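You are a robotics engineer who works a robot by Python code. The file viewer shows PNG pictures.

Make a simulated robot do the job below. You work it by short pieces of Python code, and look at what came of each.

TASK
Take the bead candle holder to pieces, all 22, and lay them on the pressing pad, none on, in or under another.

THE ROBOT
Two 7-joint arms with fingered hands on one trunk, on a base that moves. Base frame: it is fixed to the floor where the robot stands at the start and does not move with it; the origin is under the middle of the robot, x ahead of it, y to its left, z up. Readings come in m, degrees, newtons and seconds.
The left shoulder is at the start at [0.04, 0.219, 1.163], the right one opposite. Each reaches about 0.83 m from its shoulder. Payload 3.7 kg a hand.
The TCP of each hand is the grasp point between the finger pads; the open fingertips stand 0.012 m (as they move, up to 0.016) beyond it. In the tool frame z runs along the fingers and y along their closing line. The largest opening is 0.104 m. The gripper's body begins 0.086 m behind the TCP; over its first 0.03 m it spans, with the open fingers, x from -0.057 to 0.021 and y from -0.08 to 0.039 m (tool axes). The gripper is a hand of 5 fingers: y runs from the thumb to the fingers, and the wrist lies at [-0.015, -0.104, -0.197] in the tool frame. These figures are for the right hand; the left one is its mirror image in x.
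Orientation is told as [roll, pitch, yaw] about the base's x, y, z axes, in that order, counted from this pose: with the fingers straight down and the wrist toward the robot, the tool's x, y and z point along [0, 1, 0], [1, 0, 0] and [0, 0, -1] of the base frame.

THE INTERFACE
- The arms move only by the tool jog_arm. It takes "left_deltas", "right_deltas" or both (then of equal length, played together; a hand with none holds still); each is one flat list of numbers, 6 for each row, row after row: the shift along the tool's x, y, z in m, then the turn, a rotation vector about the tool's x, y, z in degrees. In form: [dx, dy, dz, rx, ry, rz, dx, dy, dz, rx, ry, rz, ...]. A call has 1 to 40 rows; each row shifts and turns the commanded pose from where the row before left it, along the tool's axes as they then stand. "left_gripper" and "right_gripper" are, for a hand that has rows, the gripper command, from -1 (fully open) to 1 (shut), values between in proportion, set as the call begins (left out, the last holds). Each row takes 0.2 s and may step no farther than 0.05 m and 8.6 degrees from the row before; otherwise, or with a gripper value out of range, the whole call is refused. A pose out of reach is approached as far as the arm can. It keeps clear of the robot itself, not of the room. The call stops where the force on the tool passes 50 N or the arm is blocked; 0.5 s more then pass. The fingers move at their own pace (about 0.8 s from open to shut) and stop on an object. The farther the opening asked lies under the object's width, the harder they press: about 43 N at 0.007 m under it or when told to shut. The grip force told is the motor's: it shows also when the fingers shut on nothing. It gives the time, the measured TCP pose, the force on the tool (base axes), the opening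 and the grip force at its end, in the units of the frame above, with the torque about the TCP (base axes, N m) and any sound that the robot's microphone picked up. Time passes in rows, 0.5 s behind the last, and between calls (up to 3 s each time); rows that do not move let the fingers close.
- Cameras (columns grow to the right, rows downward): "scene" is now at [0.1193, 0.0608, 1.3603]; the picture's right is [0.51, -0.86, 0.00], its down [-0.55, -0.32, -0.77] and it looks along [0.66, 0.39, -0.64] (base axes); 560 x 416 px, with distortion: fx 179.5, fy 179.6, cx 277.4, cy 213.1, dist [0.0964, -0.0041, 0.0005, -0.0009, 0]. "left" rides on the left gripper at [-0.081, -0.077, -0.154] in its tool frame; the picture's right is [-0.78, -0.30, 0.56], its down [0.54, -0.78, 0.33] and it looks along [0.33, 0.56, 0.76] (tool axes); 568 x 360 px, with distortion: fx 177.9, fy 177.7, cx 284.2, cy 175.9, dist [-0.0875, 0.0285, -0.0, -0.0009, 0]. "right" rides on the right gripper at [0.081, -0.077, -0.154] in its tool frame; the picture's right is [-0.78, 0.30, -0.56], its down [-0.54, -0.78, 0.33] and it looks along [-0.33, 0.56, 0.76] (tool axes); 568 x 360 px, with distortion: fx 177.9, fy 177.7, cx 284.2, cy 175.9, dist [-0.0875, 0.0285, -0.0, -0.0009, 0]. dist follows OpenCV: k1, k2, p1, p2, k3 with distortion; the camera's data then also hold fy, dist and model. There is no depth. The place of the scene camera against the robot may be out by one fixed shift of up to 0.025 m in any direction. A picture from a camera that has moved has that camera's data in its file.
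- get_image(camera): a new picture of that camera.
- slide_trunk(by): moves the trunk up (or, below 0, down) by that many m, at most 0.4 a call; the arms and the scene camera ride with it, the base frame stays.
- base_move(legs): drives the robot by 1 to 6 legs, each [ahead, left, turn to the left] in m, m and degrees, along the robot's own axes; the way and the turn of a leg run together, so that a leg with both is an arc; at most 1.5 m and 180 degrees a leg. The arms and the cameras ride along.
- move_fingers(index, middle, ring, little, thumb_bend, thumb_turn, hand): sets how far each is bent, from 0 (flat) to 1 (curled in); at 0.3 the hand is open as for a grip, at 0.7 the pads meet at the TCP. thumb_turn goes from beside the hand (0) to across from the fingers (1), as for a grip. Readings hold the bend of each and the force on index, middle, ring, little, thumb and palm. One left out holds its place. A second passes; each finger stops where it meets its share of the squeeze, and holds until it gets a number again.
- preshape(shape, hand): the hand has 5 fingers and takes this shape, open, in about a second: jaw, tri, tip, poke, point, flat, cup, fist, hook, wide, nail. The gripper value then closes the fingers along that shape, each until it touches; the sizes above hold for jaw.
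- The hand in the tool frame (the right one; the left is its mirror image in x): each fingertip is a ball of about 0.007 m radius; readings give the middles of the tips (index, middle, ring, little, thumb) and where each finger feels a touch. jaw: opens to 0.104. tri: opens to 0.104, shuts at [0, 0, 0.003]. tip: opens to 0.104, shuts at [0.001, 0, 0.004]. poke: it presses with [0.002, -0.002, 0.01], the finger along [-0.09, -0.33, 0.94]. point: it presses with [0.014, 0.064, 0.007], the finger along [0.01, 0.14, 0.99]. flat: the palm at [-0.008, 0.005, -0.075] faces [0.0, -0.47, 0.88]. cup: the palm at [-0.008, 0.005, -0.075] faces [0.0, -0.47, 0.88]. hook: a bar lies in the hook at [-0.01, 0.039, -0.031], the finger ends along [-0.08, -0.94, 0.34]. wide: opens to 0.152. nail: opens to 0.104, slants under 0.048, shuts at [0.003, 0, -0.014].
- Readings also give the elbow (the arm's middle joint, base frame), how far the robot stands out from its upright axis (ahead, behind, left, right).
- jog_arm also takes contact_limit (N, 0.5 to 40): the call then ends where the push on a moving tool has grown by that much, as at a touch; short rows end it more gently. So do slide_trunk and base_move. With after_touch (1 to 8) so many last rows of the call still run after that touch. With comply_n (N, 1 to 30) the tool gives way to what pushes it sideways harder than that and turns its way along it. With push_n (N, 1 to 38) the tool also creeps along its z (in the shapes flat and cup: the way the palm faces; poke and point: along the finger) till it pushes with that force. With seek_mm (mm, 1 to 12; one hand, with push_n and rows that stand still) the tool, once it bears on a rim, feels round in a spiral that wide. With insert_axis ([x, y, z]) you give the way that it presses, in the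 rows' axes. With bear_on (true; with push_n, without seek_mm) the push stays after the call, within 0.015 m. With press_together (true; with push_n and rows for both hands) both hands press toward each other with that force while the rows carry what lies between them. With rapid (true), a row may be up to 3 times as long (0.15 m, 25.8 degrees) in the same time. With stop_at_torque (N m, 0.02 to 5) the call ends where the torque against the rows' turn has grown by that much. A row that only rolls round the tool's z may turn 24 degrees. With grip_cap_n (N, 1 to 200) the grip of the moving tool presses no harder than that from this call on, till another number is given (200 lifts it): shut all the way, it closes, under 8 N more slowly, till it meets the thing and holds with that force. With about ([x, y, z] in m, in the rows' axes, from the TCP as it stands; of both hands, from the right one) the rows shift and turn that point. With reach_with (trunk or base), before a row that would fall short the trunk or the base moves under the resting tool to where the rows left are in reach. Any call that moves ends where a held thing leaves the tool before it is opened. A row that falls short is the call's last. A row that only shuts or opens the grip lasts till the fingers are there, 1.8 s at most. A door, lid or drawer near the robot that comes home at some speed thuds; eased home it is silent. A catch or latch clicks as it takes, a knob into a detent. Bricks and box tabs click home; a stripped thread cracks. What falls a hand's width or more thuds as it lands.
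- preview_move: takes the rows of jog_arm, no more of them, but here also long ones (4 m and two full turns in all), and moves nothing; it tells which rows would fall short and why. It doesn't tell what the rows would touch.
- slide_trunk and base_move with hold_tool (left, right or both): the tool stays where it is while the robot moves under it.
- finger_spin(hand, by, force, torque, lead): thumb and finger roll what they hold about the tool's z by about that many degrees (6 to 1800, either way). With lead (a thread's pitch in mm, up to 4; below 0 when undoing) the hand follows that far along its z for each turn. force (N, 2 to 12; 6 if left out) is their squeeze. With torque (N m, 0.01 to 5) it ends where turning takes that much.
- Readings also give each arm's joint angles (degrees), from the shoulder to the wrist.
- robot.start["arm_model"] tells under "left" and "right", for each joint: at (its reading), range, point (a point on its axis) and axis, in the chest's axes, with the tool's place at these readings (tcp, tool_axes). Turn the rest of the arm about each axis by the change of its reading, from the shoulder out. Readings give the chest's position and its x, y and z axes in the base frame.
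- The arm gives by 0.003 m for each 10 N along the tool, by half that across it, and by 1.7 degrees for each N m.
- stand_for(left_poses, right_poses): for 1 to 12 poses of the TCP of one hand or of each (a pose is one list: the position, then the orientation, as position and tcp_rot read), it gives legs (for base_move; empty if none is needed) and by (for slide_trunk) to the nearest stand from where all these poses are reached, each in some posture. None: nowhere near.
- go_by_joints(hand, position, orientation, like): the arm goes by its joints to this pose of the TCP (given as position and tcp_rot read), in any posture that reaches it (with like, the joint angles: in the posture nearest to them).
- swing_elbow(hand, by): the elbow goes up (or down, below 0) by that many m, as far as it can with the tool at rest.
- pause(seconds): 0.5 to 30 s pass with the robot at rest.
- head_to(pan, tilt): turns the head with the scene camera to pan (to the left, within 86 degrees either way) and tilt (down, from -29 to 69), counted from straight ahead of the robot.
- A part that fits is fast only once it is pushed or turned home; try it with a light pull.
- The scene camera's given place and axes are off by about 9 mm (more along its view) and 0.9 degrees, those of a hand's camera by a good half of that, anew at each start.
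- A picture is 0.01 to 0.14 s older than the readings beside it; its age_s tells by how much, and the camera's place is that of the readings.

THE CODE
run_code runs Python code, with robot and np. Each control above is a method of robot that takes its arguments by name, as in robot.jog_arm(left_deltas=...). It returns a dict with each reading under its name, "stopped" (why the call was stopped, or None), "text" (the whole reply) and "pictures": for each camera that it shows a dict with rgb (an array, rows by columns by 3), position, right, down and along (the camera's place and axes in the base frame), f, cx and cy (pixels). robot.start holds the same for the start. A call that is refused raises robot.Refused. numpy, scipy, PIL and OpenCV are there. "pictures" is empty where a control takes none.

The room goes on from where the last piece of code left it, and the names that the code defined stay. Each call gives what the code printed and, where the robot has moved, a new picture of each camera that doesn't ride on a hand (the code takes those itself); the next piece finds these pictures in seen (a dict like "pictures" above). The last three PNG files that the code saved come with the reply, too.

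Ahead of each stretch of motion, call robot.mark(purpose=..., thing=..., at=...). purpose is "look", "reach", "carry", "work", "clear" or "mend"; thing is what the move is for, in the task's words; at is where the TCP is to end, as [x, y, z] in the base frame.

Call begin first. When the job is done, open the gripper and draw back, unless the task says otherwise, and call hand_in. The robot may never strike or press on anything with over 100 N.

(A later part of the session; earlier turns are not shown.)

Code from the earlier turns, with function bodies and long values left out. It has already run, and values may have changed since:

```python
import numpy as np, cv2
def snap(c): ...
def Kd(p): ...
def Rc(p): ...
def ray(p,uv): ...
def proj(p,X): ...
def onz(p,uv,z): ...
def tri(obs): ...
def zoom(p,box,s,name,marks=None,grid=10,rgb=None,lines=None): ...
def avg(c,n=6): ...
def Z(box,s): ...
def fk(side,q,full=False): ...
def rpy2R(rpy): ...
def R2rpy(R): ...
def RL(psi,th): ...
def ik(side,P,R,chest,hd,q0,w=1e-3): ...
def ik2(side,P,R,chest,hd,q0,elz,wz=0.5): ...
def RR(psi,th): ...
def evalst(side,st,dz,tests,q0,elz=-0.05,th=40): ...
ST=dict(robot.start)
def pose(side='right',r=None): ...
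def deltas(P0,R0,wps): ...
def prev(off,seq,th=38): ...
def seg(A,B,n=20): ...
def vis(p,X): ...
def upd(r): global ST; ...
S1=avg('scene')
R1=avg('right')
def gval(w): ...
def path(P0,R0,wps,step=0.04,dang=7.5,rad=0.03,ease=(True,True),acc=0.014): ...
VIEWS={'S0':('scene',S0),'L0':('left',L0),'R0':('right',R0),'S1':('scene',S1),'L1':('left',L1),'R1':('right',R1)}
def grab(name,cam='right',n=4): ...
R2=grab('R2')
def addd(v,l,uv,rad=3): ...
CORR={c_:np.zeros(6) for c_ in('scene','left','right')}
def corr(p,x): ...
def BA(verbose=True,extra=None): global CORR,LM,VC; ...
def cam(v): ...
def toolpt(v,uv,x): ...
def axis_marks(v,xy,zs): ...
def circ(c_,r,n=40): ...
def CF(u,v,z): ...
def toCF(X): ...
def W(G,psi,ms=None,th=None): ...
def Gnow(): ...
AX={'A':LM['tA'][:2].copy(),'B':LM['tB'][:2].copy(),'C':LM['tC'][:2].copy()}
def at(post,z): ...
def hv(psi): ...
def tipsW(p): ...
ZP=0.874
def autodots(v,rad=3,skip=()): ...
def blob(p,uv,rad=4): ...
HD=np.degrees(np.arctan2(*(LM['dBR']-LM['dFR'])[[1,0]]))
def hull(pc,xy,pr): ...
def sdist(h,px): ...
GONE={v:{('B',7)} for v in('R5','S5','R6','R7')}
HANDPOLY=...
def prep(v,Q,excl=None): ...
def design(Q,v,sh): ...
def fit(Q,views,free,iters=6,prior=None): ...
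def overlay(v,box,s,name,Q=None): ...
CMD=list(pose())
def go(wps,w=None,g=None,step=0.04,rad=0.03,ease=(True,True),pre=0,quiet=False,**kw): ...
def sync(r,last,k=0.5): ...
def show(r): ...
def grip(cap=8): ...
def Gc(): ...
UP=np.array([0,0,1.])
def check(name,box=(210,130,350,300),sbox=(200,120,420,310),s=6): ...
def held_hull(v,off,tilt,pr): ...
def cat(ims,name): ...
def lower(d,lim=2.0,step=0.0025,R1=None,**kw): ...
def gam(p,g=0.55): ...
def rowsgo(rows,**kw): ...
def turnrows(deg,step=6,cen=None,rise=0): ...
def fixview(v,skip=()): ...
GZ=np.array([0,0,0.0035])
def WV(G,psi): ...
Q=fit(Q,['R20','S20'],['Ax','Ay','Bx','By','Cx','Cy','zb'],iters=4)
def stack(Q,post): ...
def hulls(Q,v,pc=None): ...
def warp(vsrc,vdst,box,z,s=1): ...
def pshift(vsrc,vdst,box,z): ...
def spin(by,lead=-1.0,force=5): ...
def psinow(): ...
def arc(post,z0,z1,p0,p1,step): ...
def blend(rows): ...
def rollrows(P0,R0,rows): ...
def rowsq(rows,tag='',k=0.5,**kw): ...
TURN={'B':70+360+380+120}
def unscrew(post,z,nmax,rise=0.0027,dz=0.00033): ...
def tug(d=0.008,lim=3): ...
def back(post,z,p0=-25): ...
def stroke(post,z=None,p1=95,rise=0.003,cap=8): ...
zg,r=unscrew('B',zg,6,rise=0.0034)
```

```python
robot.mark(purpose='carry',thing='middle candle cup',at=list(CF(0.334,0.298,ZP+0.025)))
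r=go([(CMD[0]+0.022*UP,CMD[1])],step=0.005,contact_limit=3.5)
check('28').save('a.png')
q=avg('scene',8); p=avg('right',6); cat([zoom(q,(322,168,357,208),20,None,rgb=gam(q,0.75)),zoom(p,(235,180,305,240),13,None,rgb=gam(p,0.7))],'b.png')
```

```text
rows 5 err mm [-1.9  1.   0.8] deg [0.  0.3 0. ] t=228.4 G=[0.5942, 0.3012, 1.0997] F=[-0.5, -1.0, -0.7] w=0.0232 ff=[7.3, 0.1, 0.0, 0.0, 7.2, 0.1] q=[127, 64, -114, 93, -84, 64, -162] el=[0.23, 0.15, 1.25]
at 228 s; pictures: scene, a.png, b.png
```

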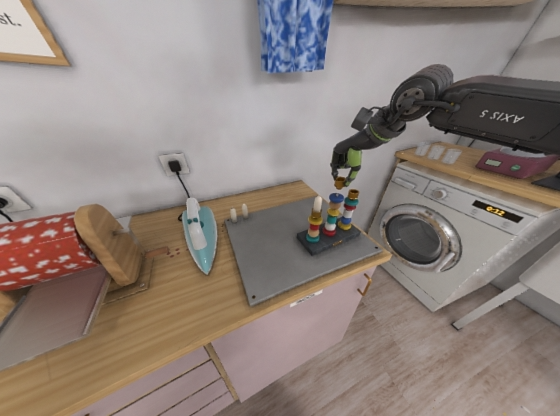

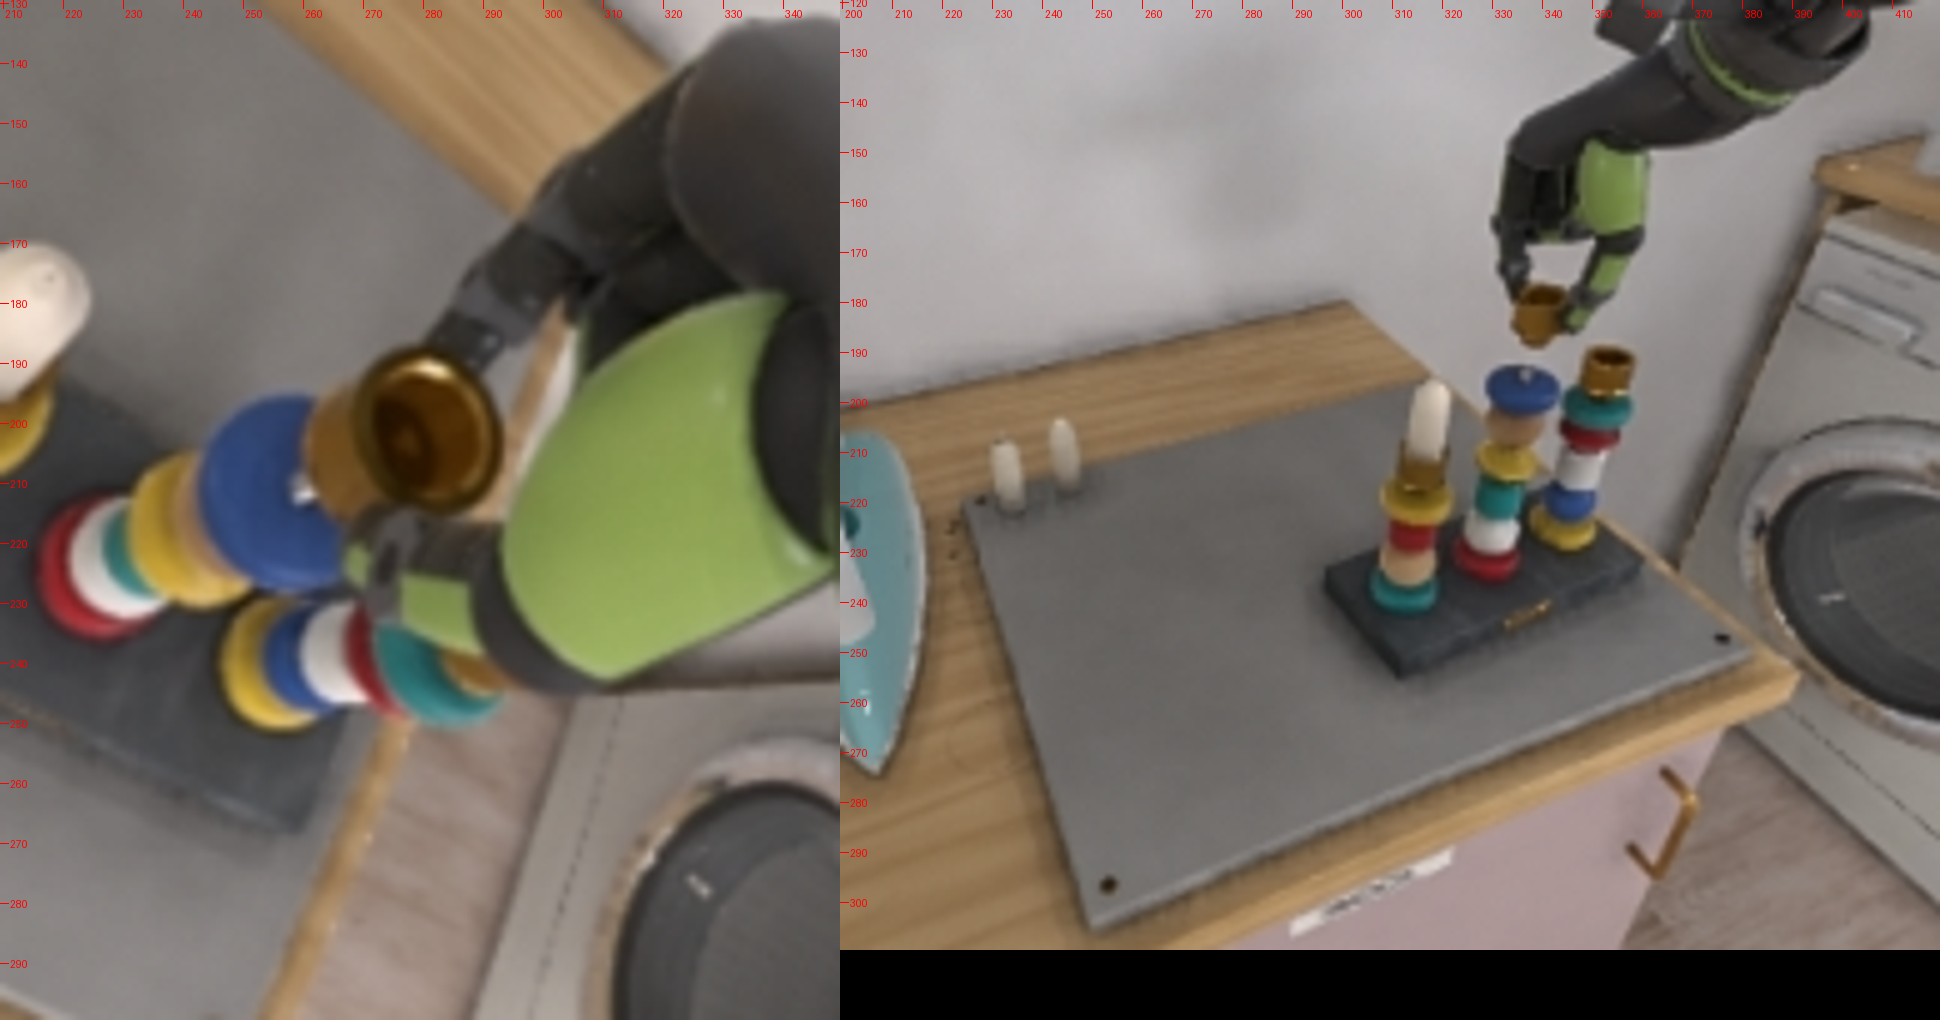

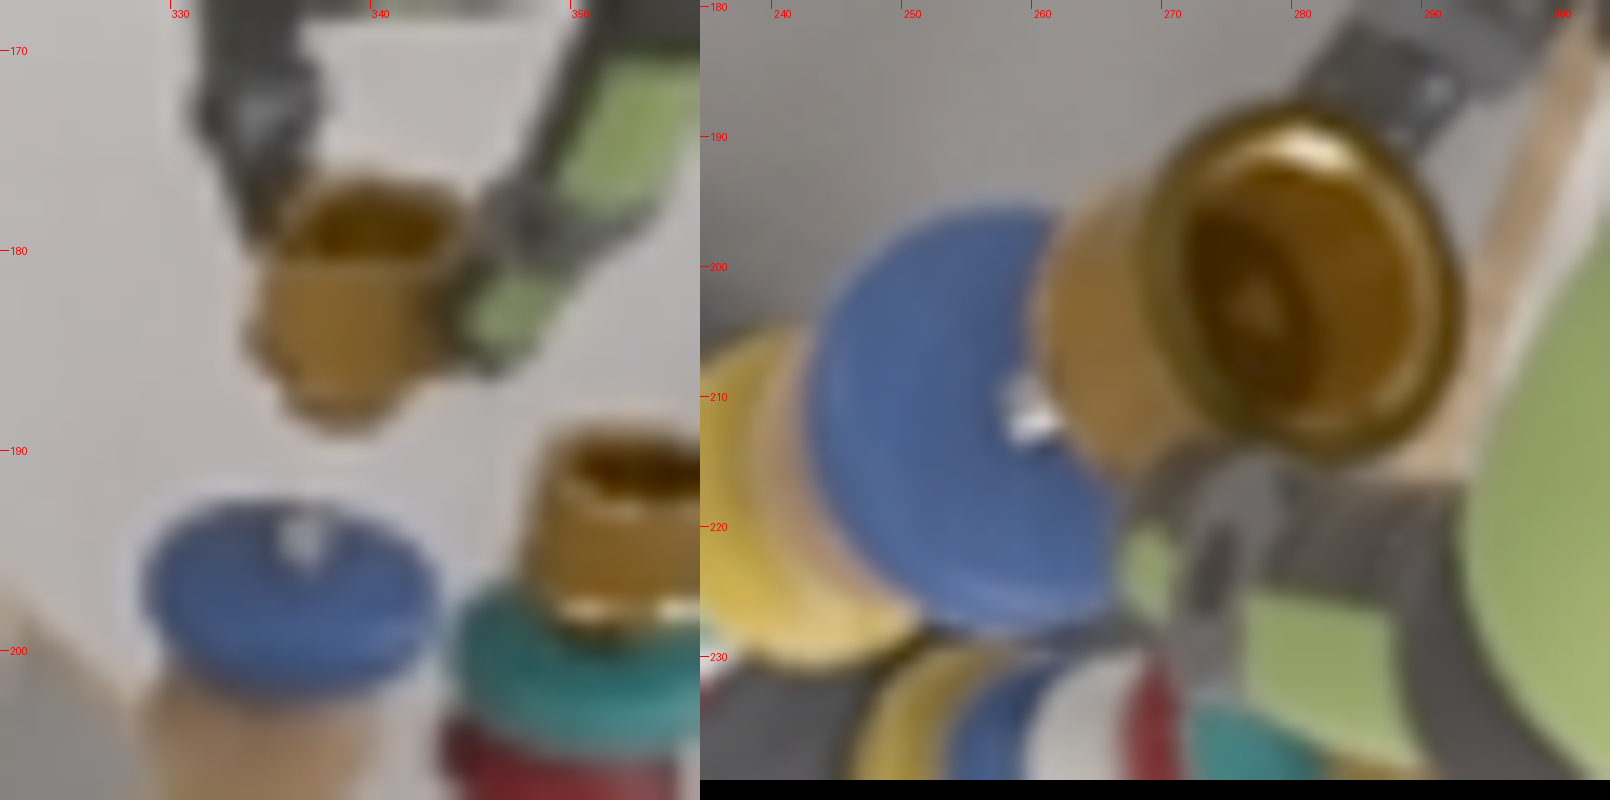

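```python
cat([zoom(S1,(175,190,225,280),9,None),zoom(R1,(205,120,265,210),9,None),zoom(R2,(130,130,195,250),7,None)],'a.png')
for o in ([('S1',(190.7,221.7)),('R1',(235.6,162.4)),('R2',(142.3,189))],[('S1',(196.5,221)),('R1',(240.6,164.8)),('R2',(150,188.7))]):
    X,e=tri([(cam(v),np.array(u)) for v,u in o]); print(toCF(X).round(3),e)
def WT(G,psi,th,off=GZ,ms=None):
    R=RR(psi+HD,th); P=np.array(G,float)-R@off
    return (P,R) if ms is None else (P,R,ms)
T=CF(0.277,0.410,ZP+0.0215+0.007); Gn=CMD[0]+CMD[1]@GZ
for ps in (90,70):
    wps=[WT(Gn+[0.015,0.03,0.018],92,0),WT(CF(0.22,0.33,1.09),ps,2),WT(T+0.07*UP,ps,3),WT(T,ps,3)]
    rows=path(CMD[0],CMD[1],wps,rad=[0.02,0.06,0.04]); print(ps,len(rows),robot.preview_move(right_deltas=deltas(CMD[0],CMD[1],rows))['text'][:300])
    P,R=wps[-1]; print('cam',toCF(P+R@np.array([0.081,-0.077,-0.154])).round(3))
```

```text
[0.226 0.542 1.002] [array([-0.3,  0.1]), array([0.1, 0.2]), array([ 0.1, -0.2])]
[0.226 0.527 1.   ] [array([-0.2, -0.2]), array([-0.4,  0.4]), array([ 0.3, -0.5])]
90 14 every row is in reach
right fingertips at the last pose, as now bent (base frame): [[0.758, 0.614, 0.902], [0.737, 0.6, 0.965], [0.738, 0.583, 0.971], [0.737, 0.57, 0.975], [0.719, 0.61, 0.903]]
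cam [0.2   0.483 1.064]
70 14 every row is in reach
right fingertips at the last pose, as now bent (base frame): [[0.757, 0.607, 0.902], [0.733, 0.602, 0.965], [0.728, 0.585, 0.971], [0.723, 0.574, 0.975], [0.719, 0.617, 0.903]]
cam [0.229 0.505 1.064]
at 228 s; pictures: scene, a.png
```

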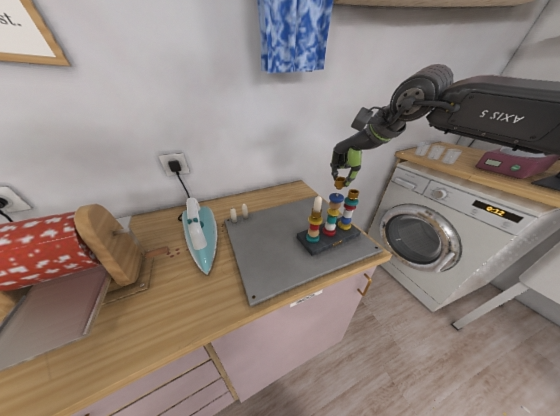

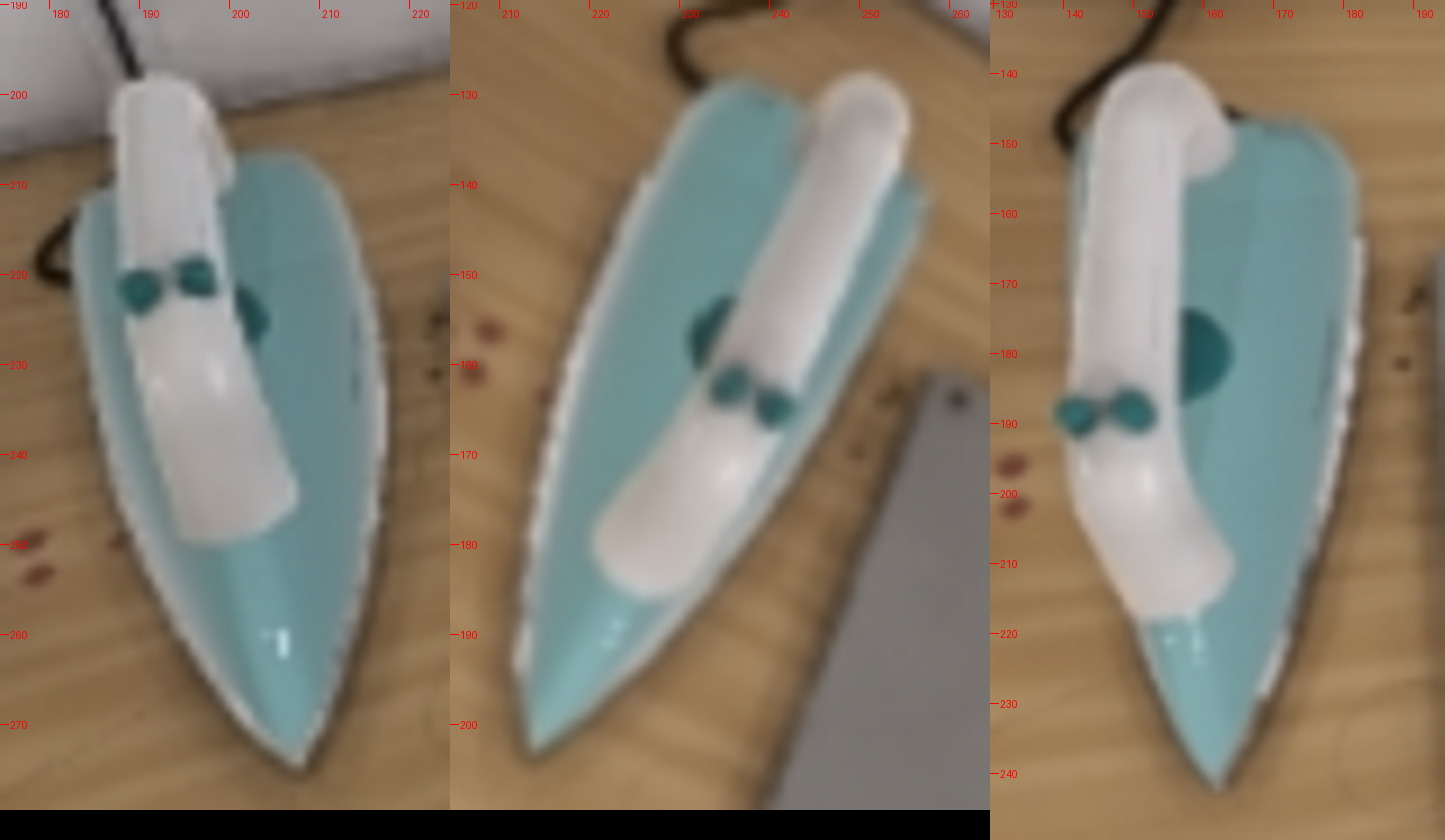

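```python
T=CF(0.258,0.411,ZP+0.0215+0.007)
robot.mark(purpose='carry',thing='middle candle cup',at=list(WT(T,80,3)[0]))
wps=[WT(Gn+[0.015,0.03,0.018],92,0),WT(CF(0.21,0.33,1.09),82,2),WT(T+0.07*UP,80,3),WT(T,80,3)]
r=go(wps,rad=[0.02,0.06,0.04])
r=lower(0.016)
check('29').save('a.png')
```

```text
rows 14 err mm [ 1.3 -0.5  1. ] deg [-0. -0.  0.] t=232.2 G=[0.72, 0.6099, 0.9043] F=[-0.7, 0.2, -0.4] w=0.0232 ff=[7.2, 0.0, 0.1, 0.0, 7.1, 0.1] q=[99, 9, -120, 63, -104, 49, -107] el=[0.41, 0.4, 1.2] 
STOP: stopped in row 6 (right hand): the force on the tool changed by as much as was asked; the commanded pose now l t=233.9 G=[0.7188, 0.6095, 0.8955] F=[-0.1, -0.2, -1.5] w=0.0225 ff=[7.4, 0.0, 0.0, 0.0, 7.3, 0.0] q=[98, 9, -120, 63, -105, 48, -107] el=[0.42, 0.4, 1.19]
at 234 s; pictures: scene, a.png
```

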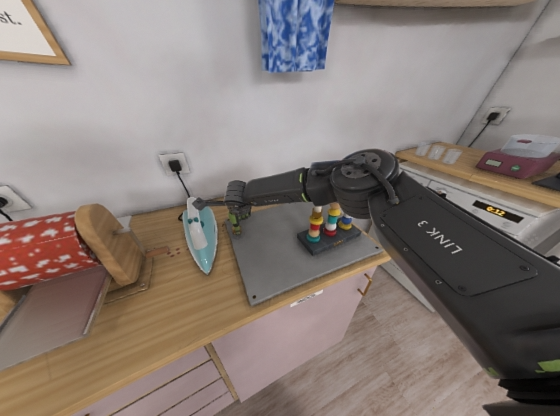

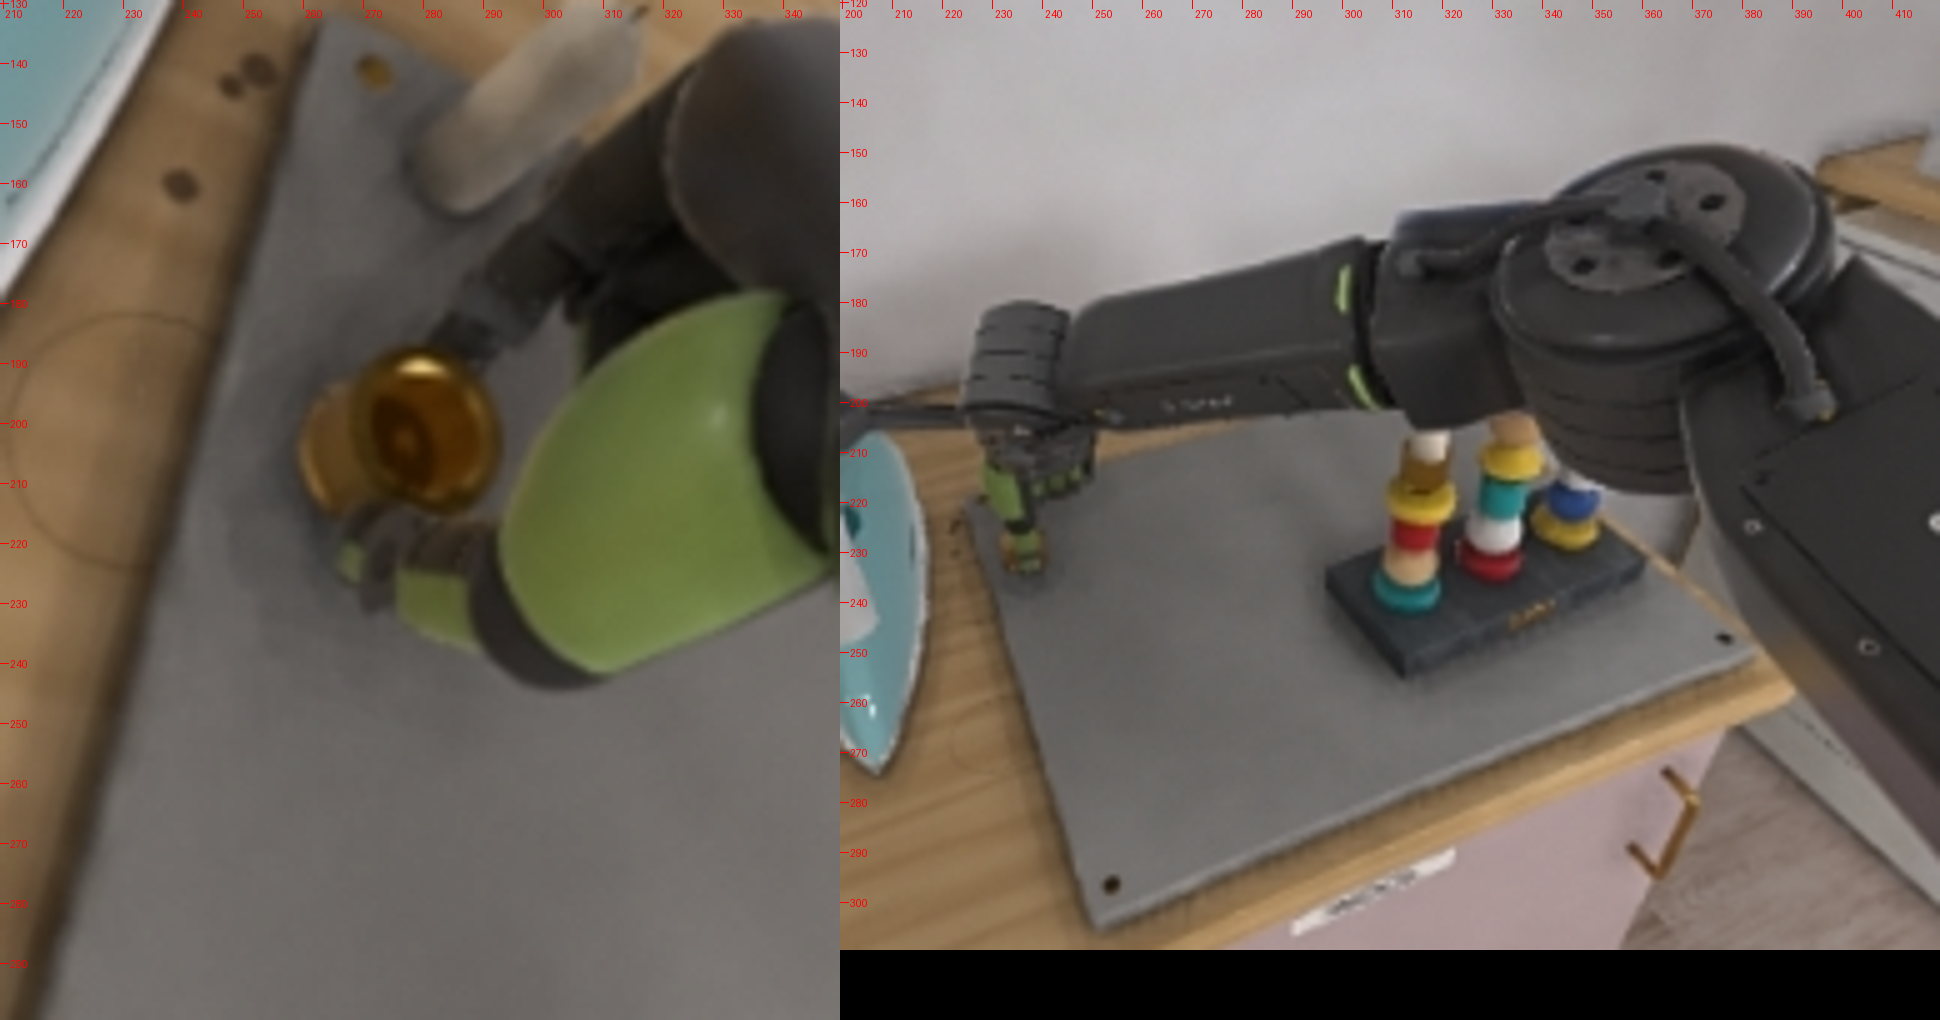

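```python
PSI=31
G0=Gc(); G=at('B',1.042); AX['B']=np.array([0.5970,0.3020])
robot.mark(purpose='reach',thing='blue disc bead, middle rod',at=list(W(G,PSI)[0]))
wps=[W(G0+0.05*UP,80,0.02,th=3),W(CF(0.19,0.30,1.11),55,th=18),W(at('B',1.115),PSI+3,th=33),W(at('B',1.072),PSI)]
r=go(wps,w=0.042,pre=1,rad=[0.02,0.06,0.035])
i=check('30'); i.save('a.png')
OFF={('B',7),('C',6),('B',6)}
def refit(v,free=('Ax','Ay','Bx','By'),hp=HANDPOLY,iters=4):
    GONE[v]=set(OFF); fv=fixview(v); prep(v,Q,hp); return fit(Q,[v],list(free),iters=iters)
Q['Bg']=0
Qx=refit('R30'); overlay('R30',(205,175,345,295),8,'b.png',Qx)
```

```text
rows 17 err mm [0.  1.9 1. ] deg [-0.2 -0.1  0. ] t=239.2 G=[0.597, 0.3039, 1.073] F=[-0.3, 0.4, 0.4] w=0.0413 ff=[0.0, 0.1, 0.0, 0.0, 0.0, 0.0] q=[129, 71, -122, 115, -121, 65, -64] el=[0.2, 0.14, 1.23] 
0 460.6; 1 369.6; 2 365.4; 3 365.1; 
{'Ax': (np.float64(585.0), np.float64(0.2)), 'Ay': (np.float64(371.4), np.float64(0.2)), 'Bx': (np.float64(596.1), np.float64(0.4)), 'By': (np.float64(301.8), np.float64(0.3))}
{'R30': [-0.35, 0.08]}
at 239 s; pictures: scene, a.png, b.png
```

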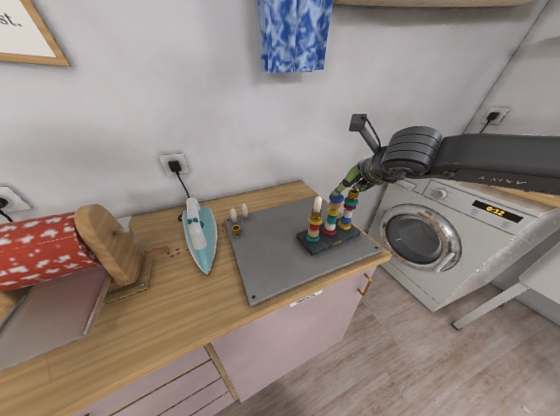

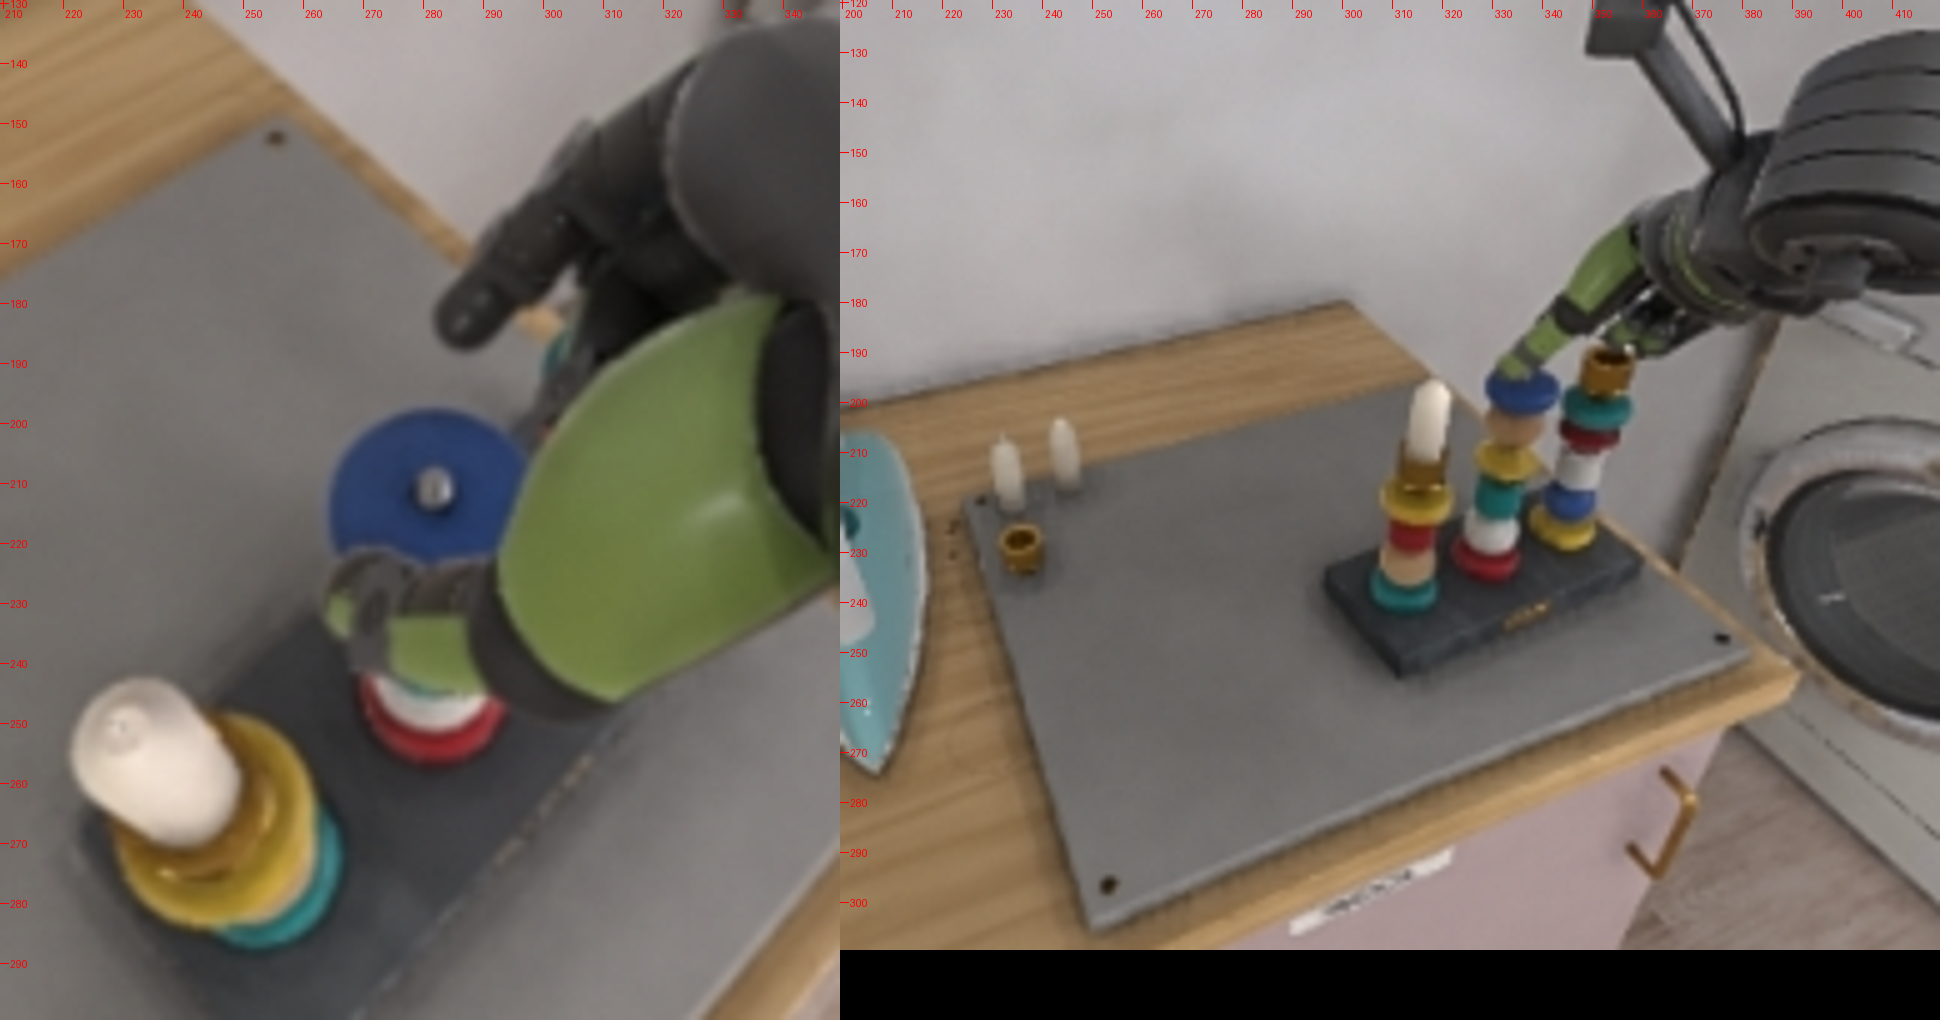

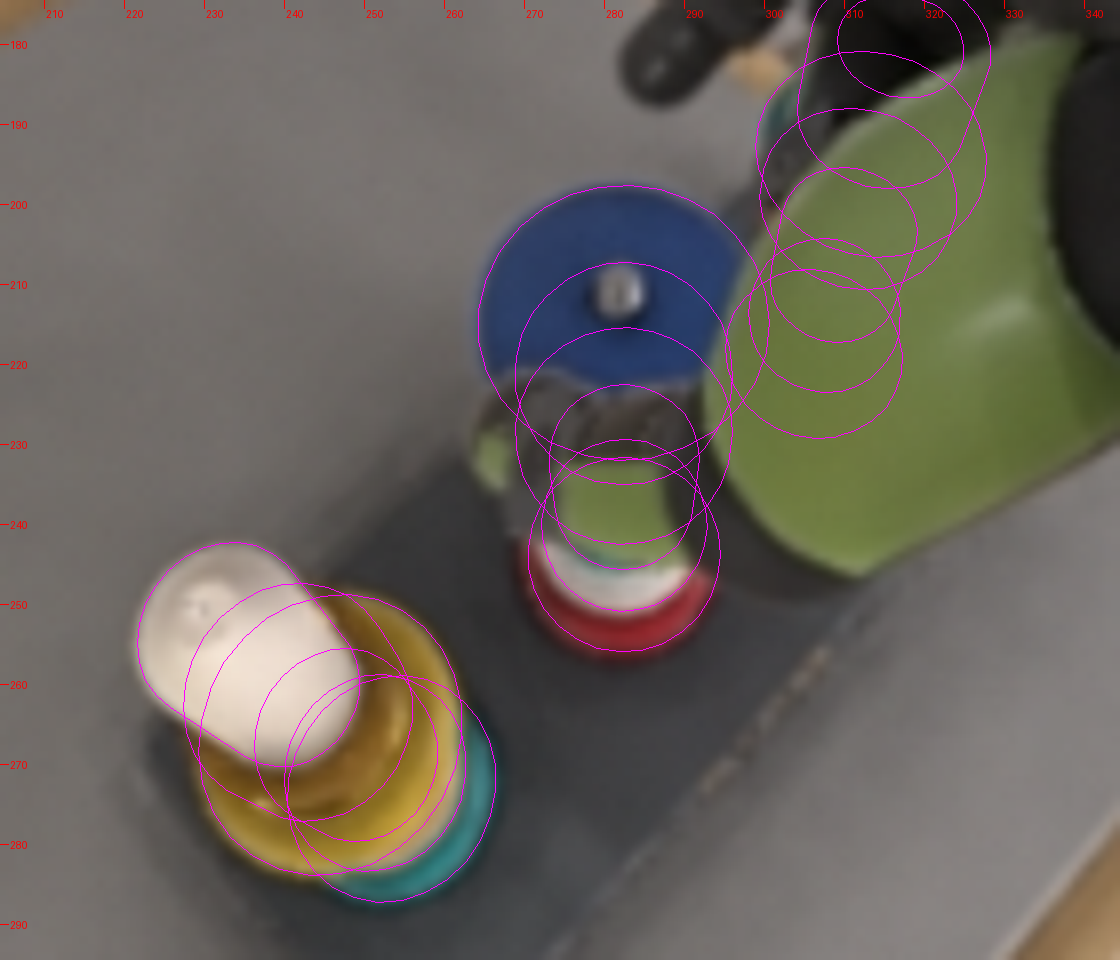

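```python
def truepose(v):
    p=VIEWS[v][1]; c0=corr(p,CORR['right']); c1=cam(v); P,R=p['tcp']
    dR=Rc(c1).T@Rc(c0); return c1['position']+dR@(P-c0['position']), dR@R
P,R=truepose('R30'); print((P-CMD[0])*1000)
CMD[0]=CMD[0]+0.7*(P-CMD[0])
AX['B']=np.array([0.5964,0.3020])
G=at('B',1.042)
r=go([W(G,PSI)],w=0.058,step=0.012)
i1=check('31')
r=grip(8); print(r.get('right_touch'))
i2=check('32'); i1.save('a.png'); i2.save('b.png')
```

```text
[0.61983943 0.71184878 1.03070783]
rows 3 err mm [-0.7 -1.3 -0.8] deg [-0.2 -0.1  0.1] t=240.2 G=[0.5957, 0.3007, 1.0412] F=[-0.2, -0.5, -0.8] w=0.0563 ff=[0.1, 0.1, 0.0, 0.0, 0.1, 0.0] q=[125, 72, -124, 116, -126, 63, -61] el=[0.2, 0.13, 1.21] 
t=241.7 G=[0.5958, 0.3006, 1.0415] F=[-0.6, 0.7, 0.4] w=0.0384 ff=[7.1, 0.0, 0.1, 0.1, 7.0, 0.0] q=[125, 72, -124, 116, -126, 63, -61] el=[0.2, 0.13, 1.21] 
   tips [0.0002, 0.0247, 0.0039] [-0.0011, -0.0269, 0.003]
[[0.0004, 0.0211, 0.0047], None, None, None, [-0.0015, -0.0222, 0.0016]]
at 242 s; pictures: scene, a.png, b.png
```

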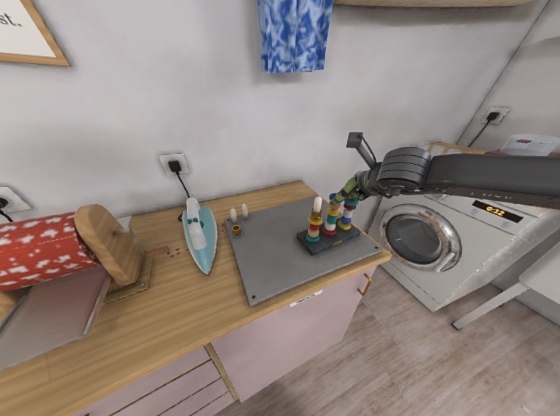

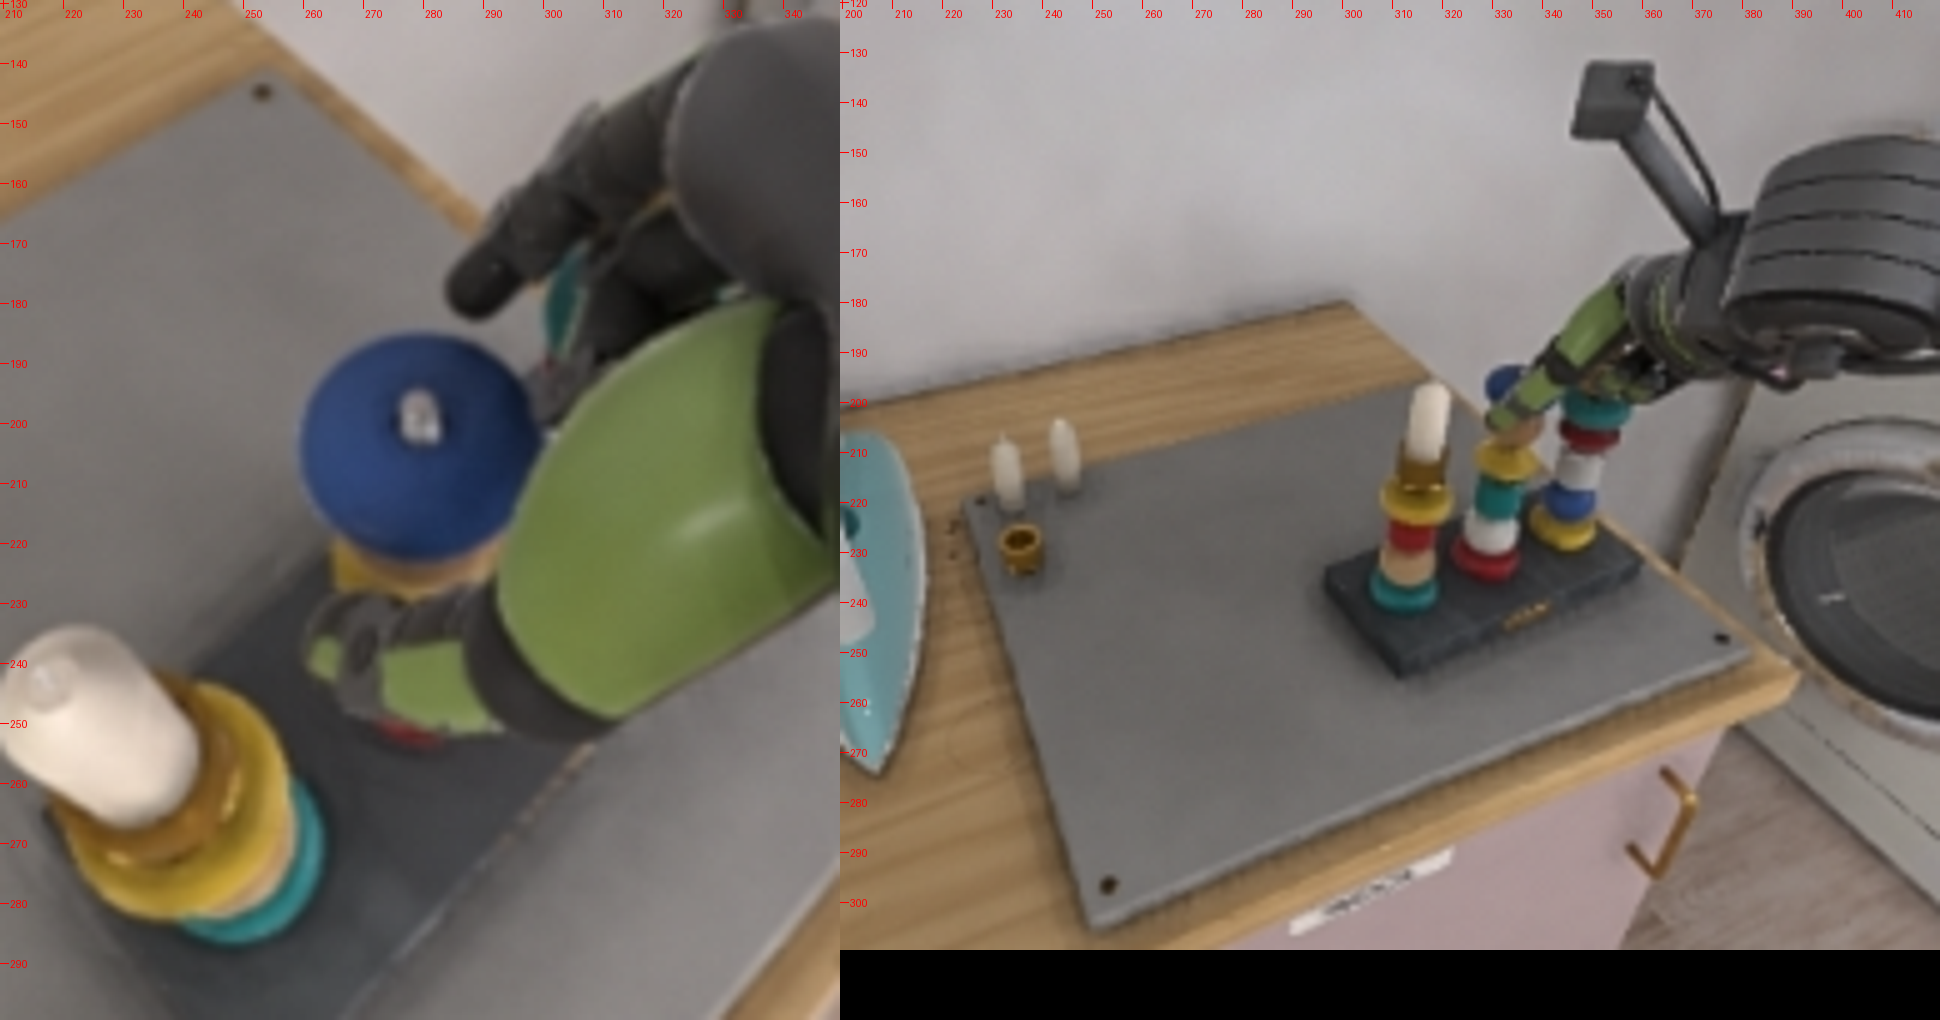

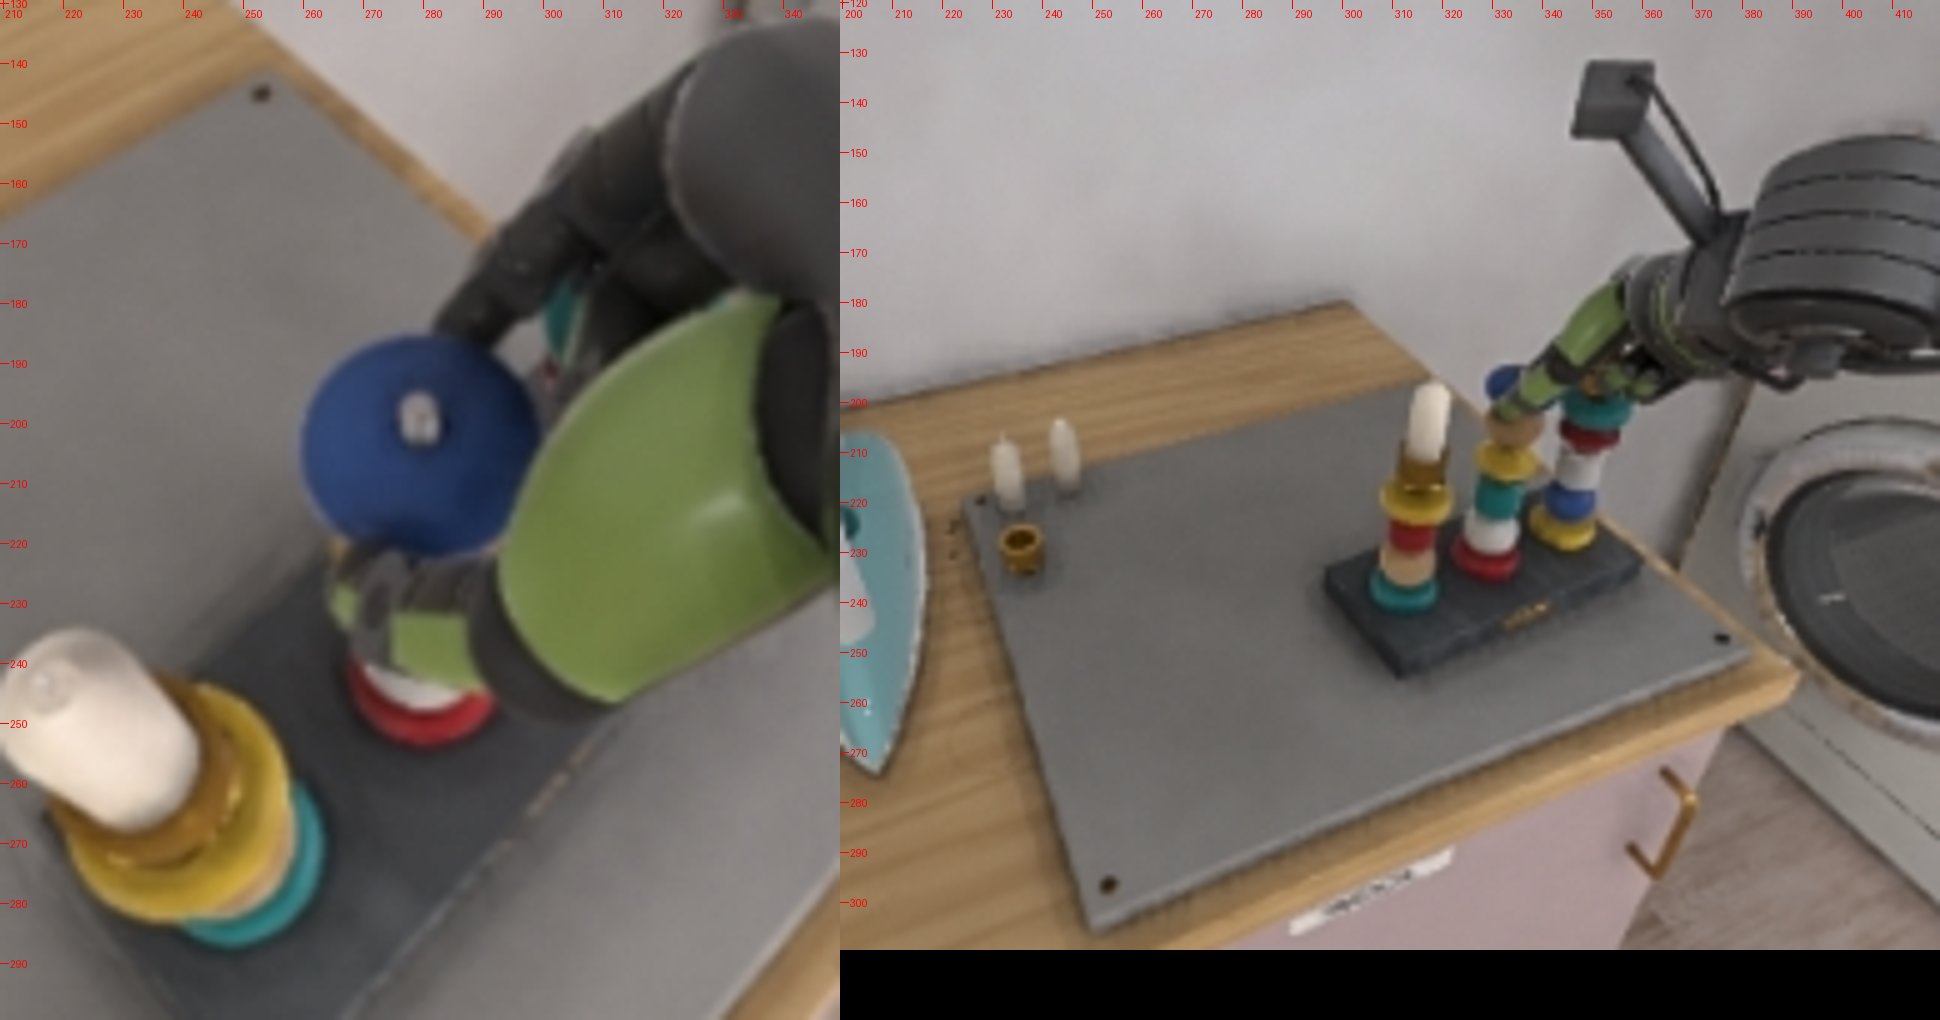

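```python
T=CF(0.327,0.292,ZP+0.008+0.007)
robot.mark(purpose='carry',thing='blue disc bead, middle rod',at=list(W(T,26)[0]))
G0=Gc()
r=go([W(G0+0.055*UP,PSI,0.014),W(CF(0.24,0.23,1.10),28),W(T+0.08*UP,26),W(T,26)],rad=[0.025,0.07,0.05])
i1=check('33')
assert ST['right_width']>0.03
r=lower(0.016); print(r.get('right_touch'))
i2=check('34'); i1.save('a.png'); i2.save('b.png')
OFF.add(('B',5))
```

```text
rows 16 err mm [-1.6  0.4 -1.1] deg [0.1 0.1 0. ] t=246.1 G=[0.7988, 0.4998, 0.8879] F=[0.0, -0.1, -0.6] w=0.0376 ff=[7.0, 0.1, 0.1, 0.0, 7.0, 0.1] q=[91, 15, -119, 57, -128, 52, -41] el=[0.42, 0.36, 1.15] 
STOP: stopped in row 5 (right hand): the force on the tool changed by as much as was asked; the commanded pose now l t=247.6 G=[0.8, 0.4996, 0.8816] F=[0.6, 0.4, 1.1] w=0.0377 ff=[7.4, 0.0, 0.1, 0.0, 8.2, 0.1] q=[90, 14, -119, 56, -128, 52, -41] el=[0.41, 0.37, 1.15] 
[[0.0013, 0.0203, 0.004], None, None, None, [-0.0009, -0.0214, 0.0035]]
at 248 s; pictures: scene, a.png, b.png
```

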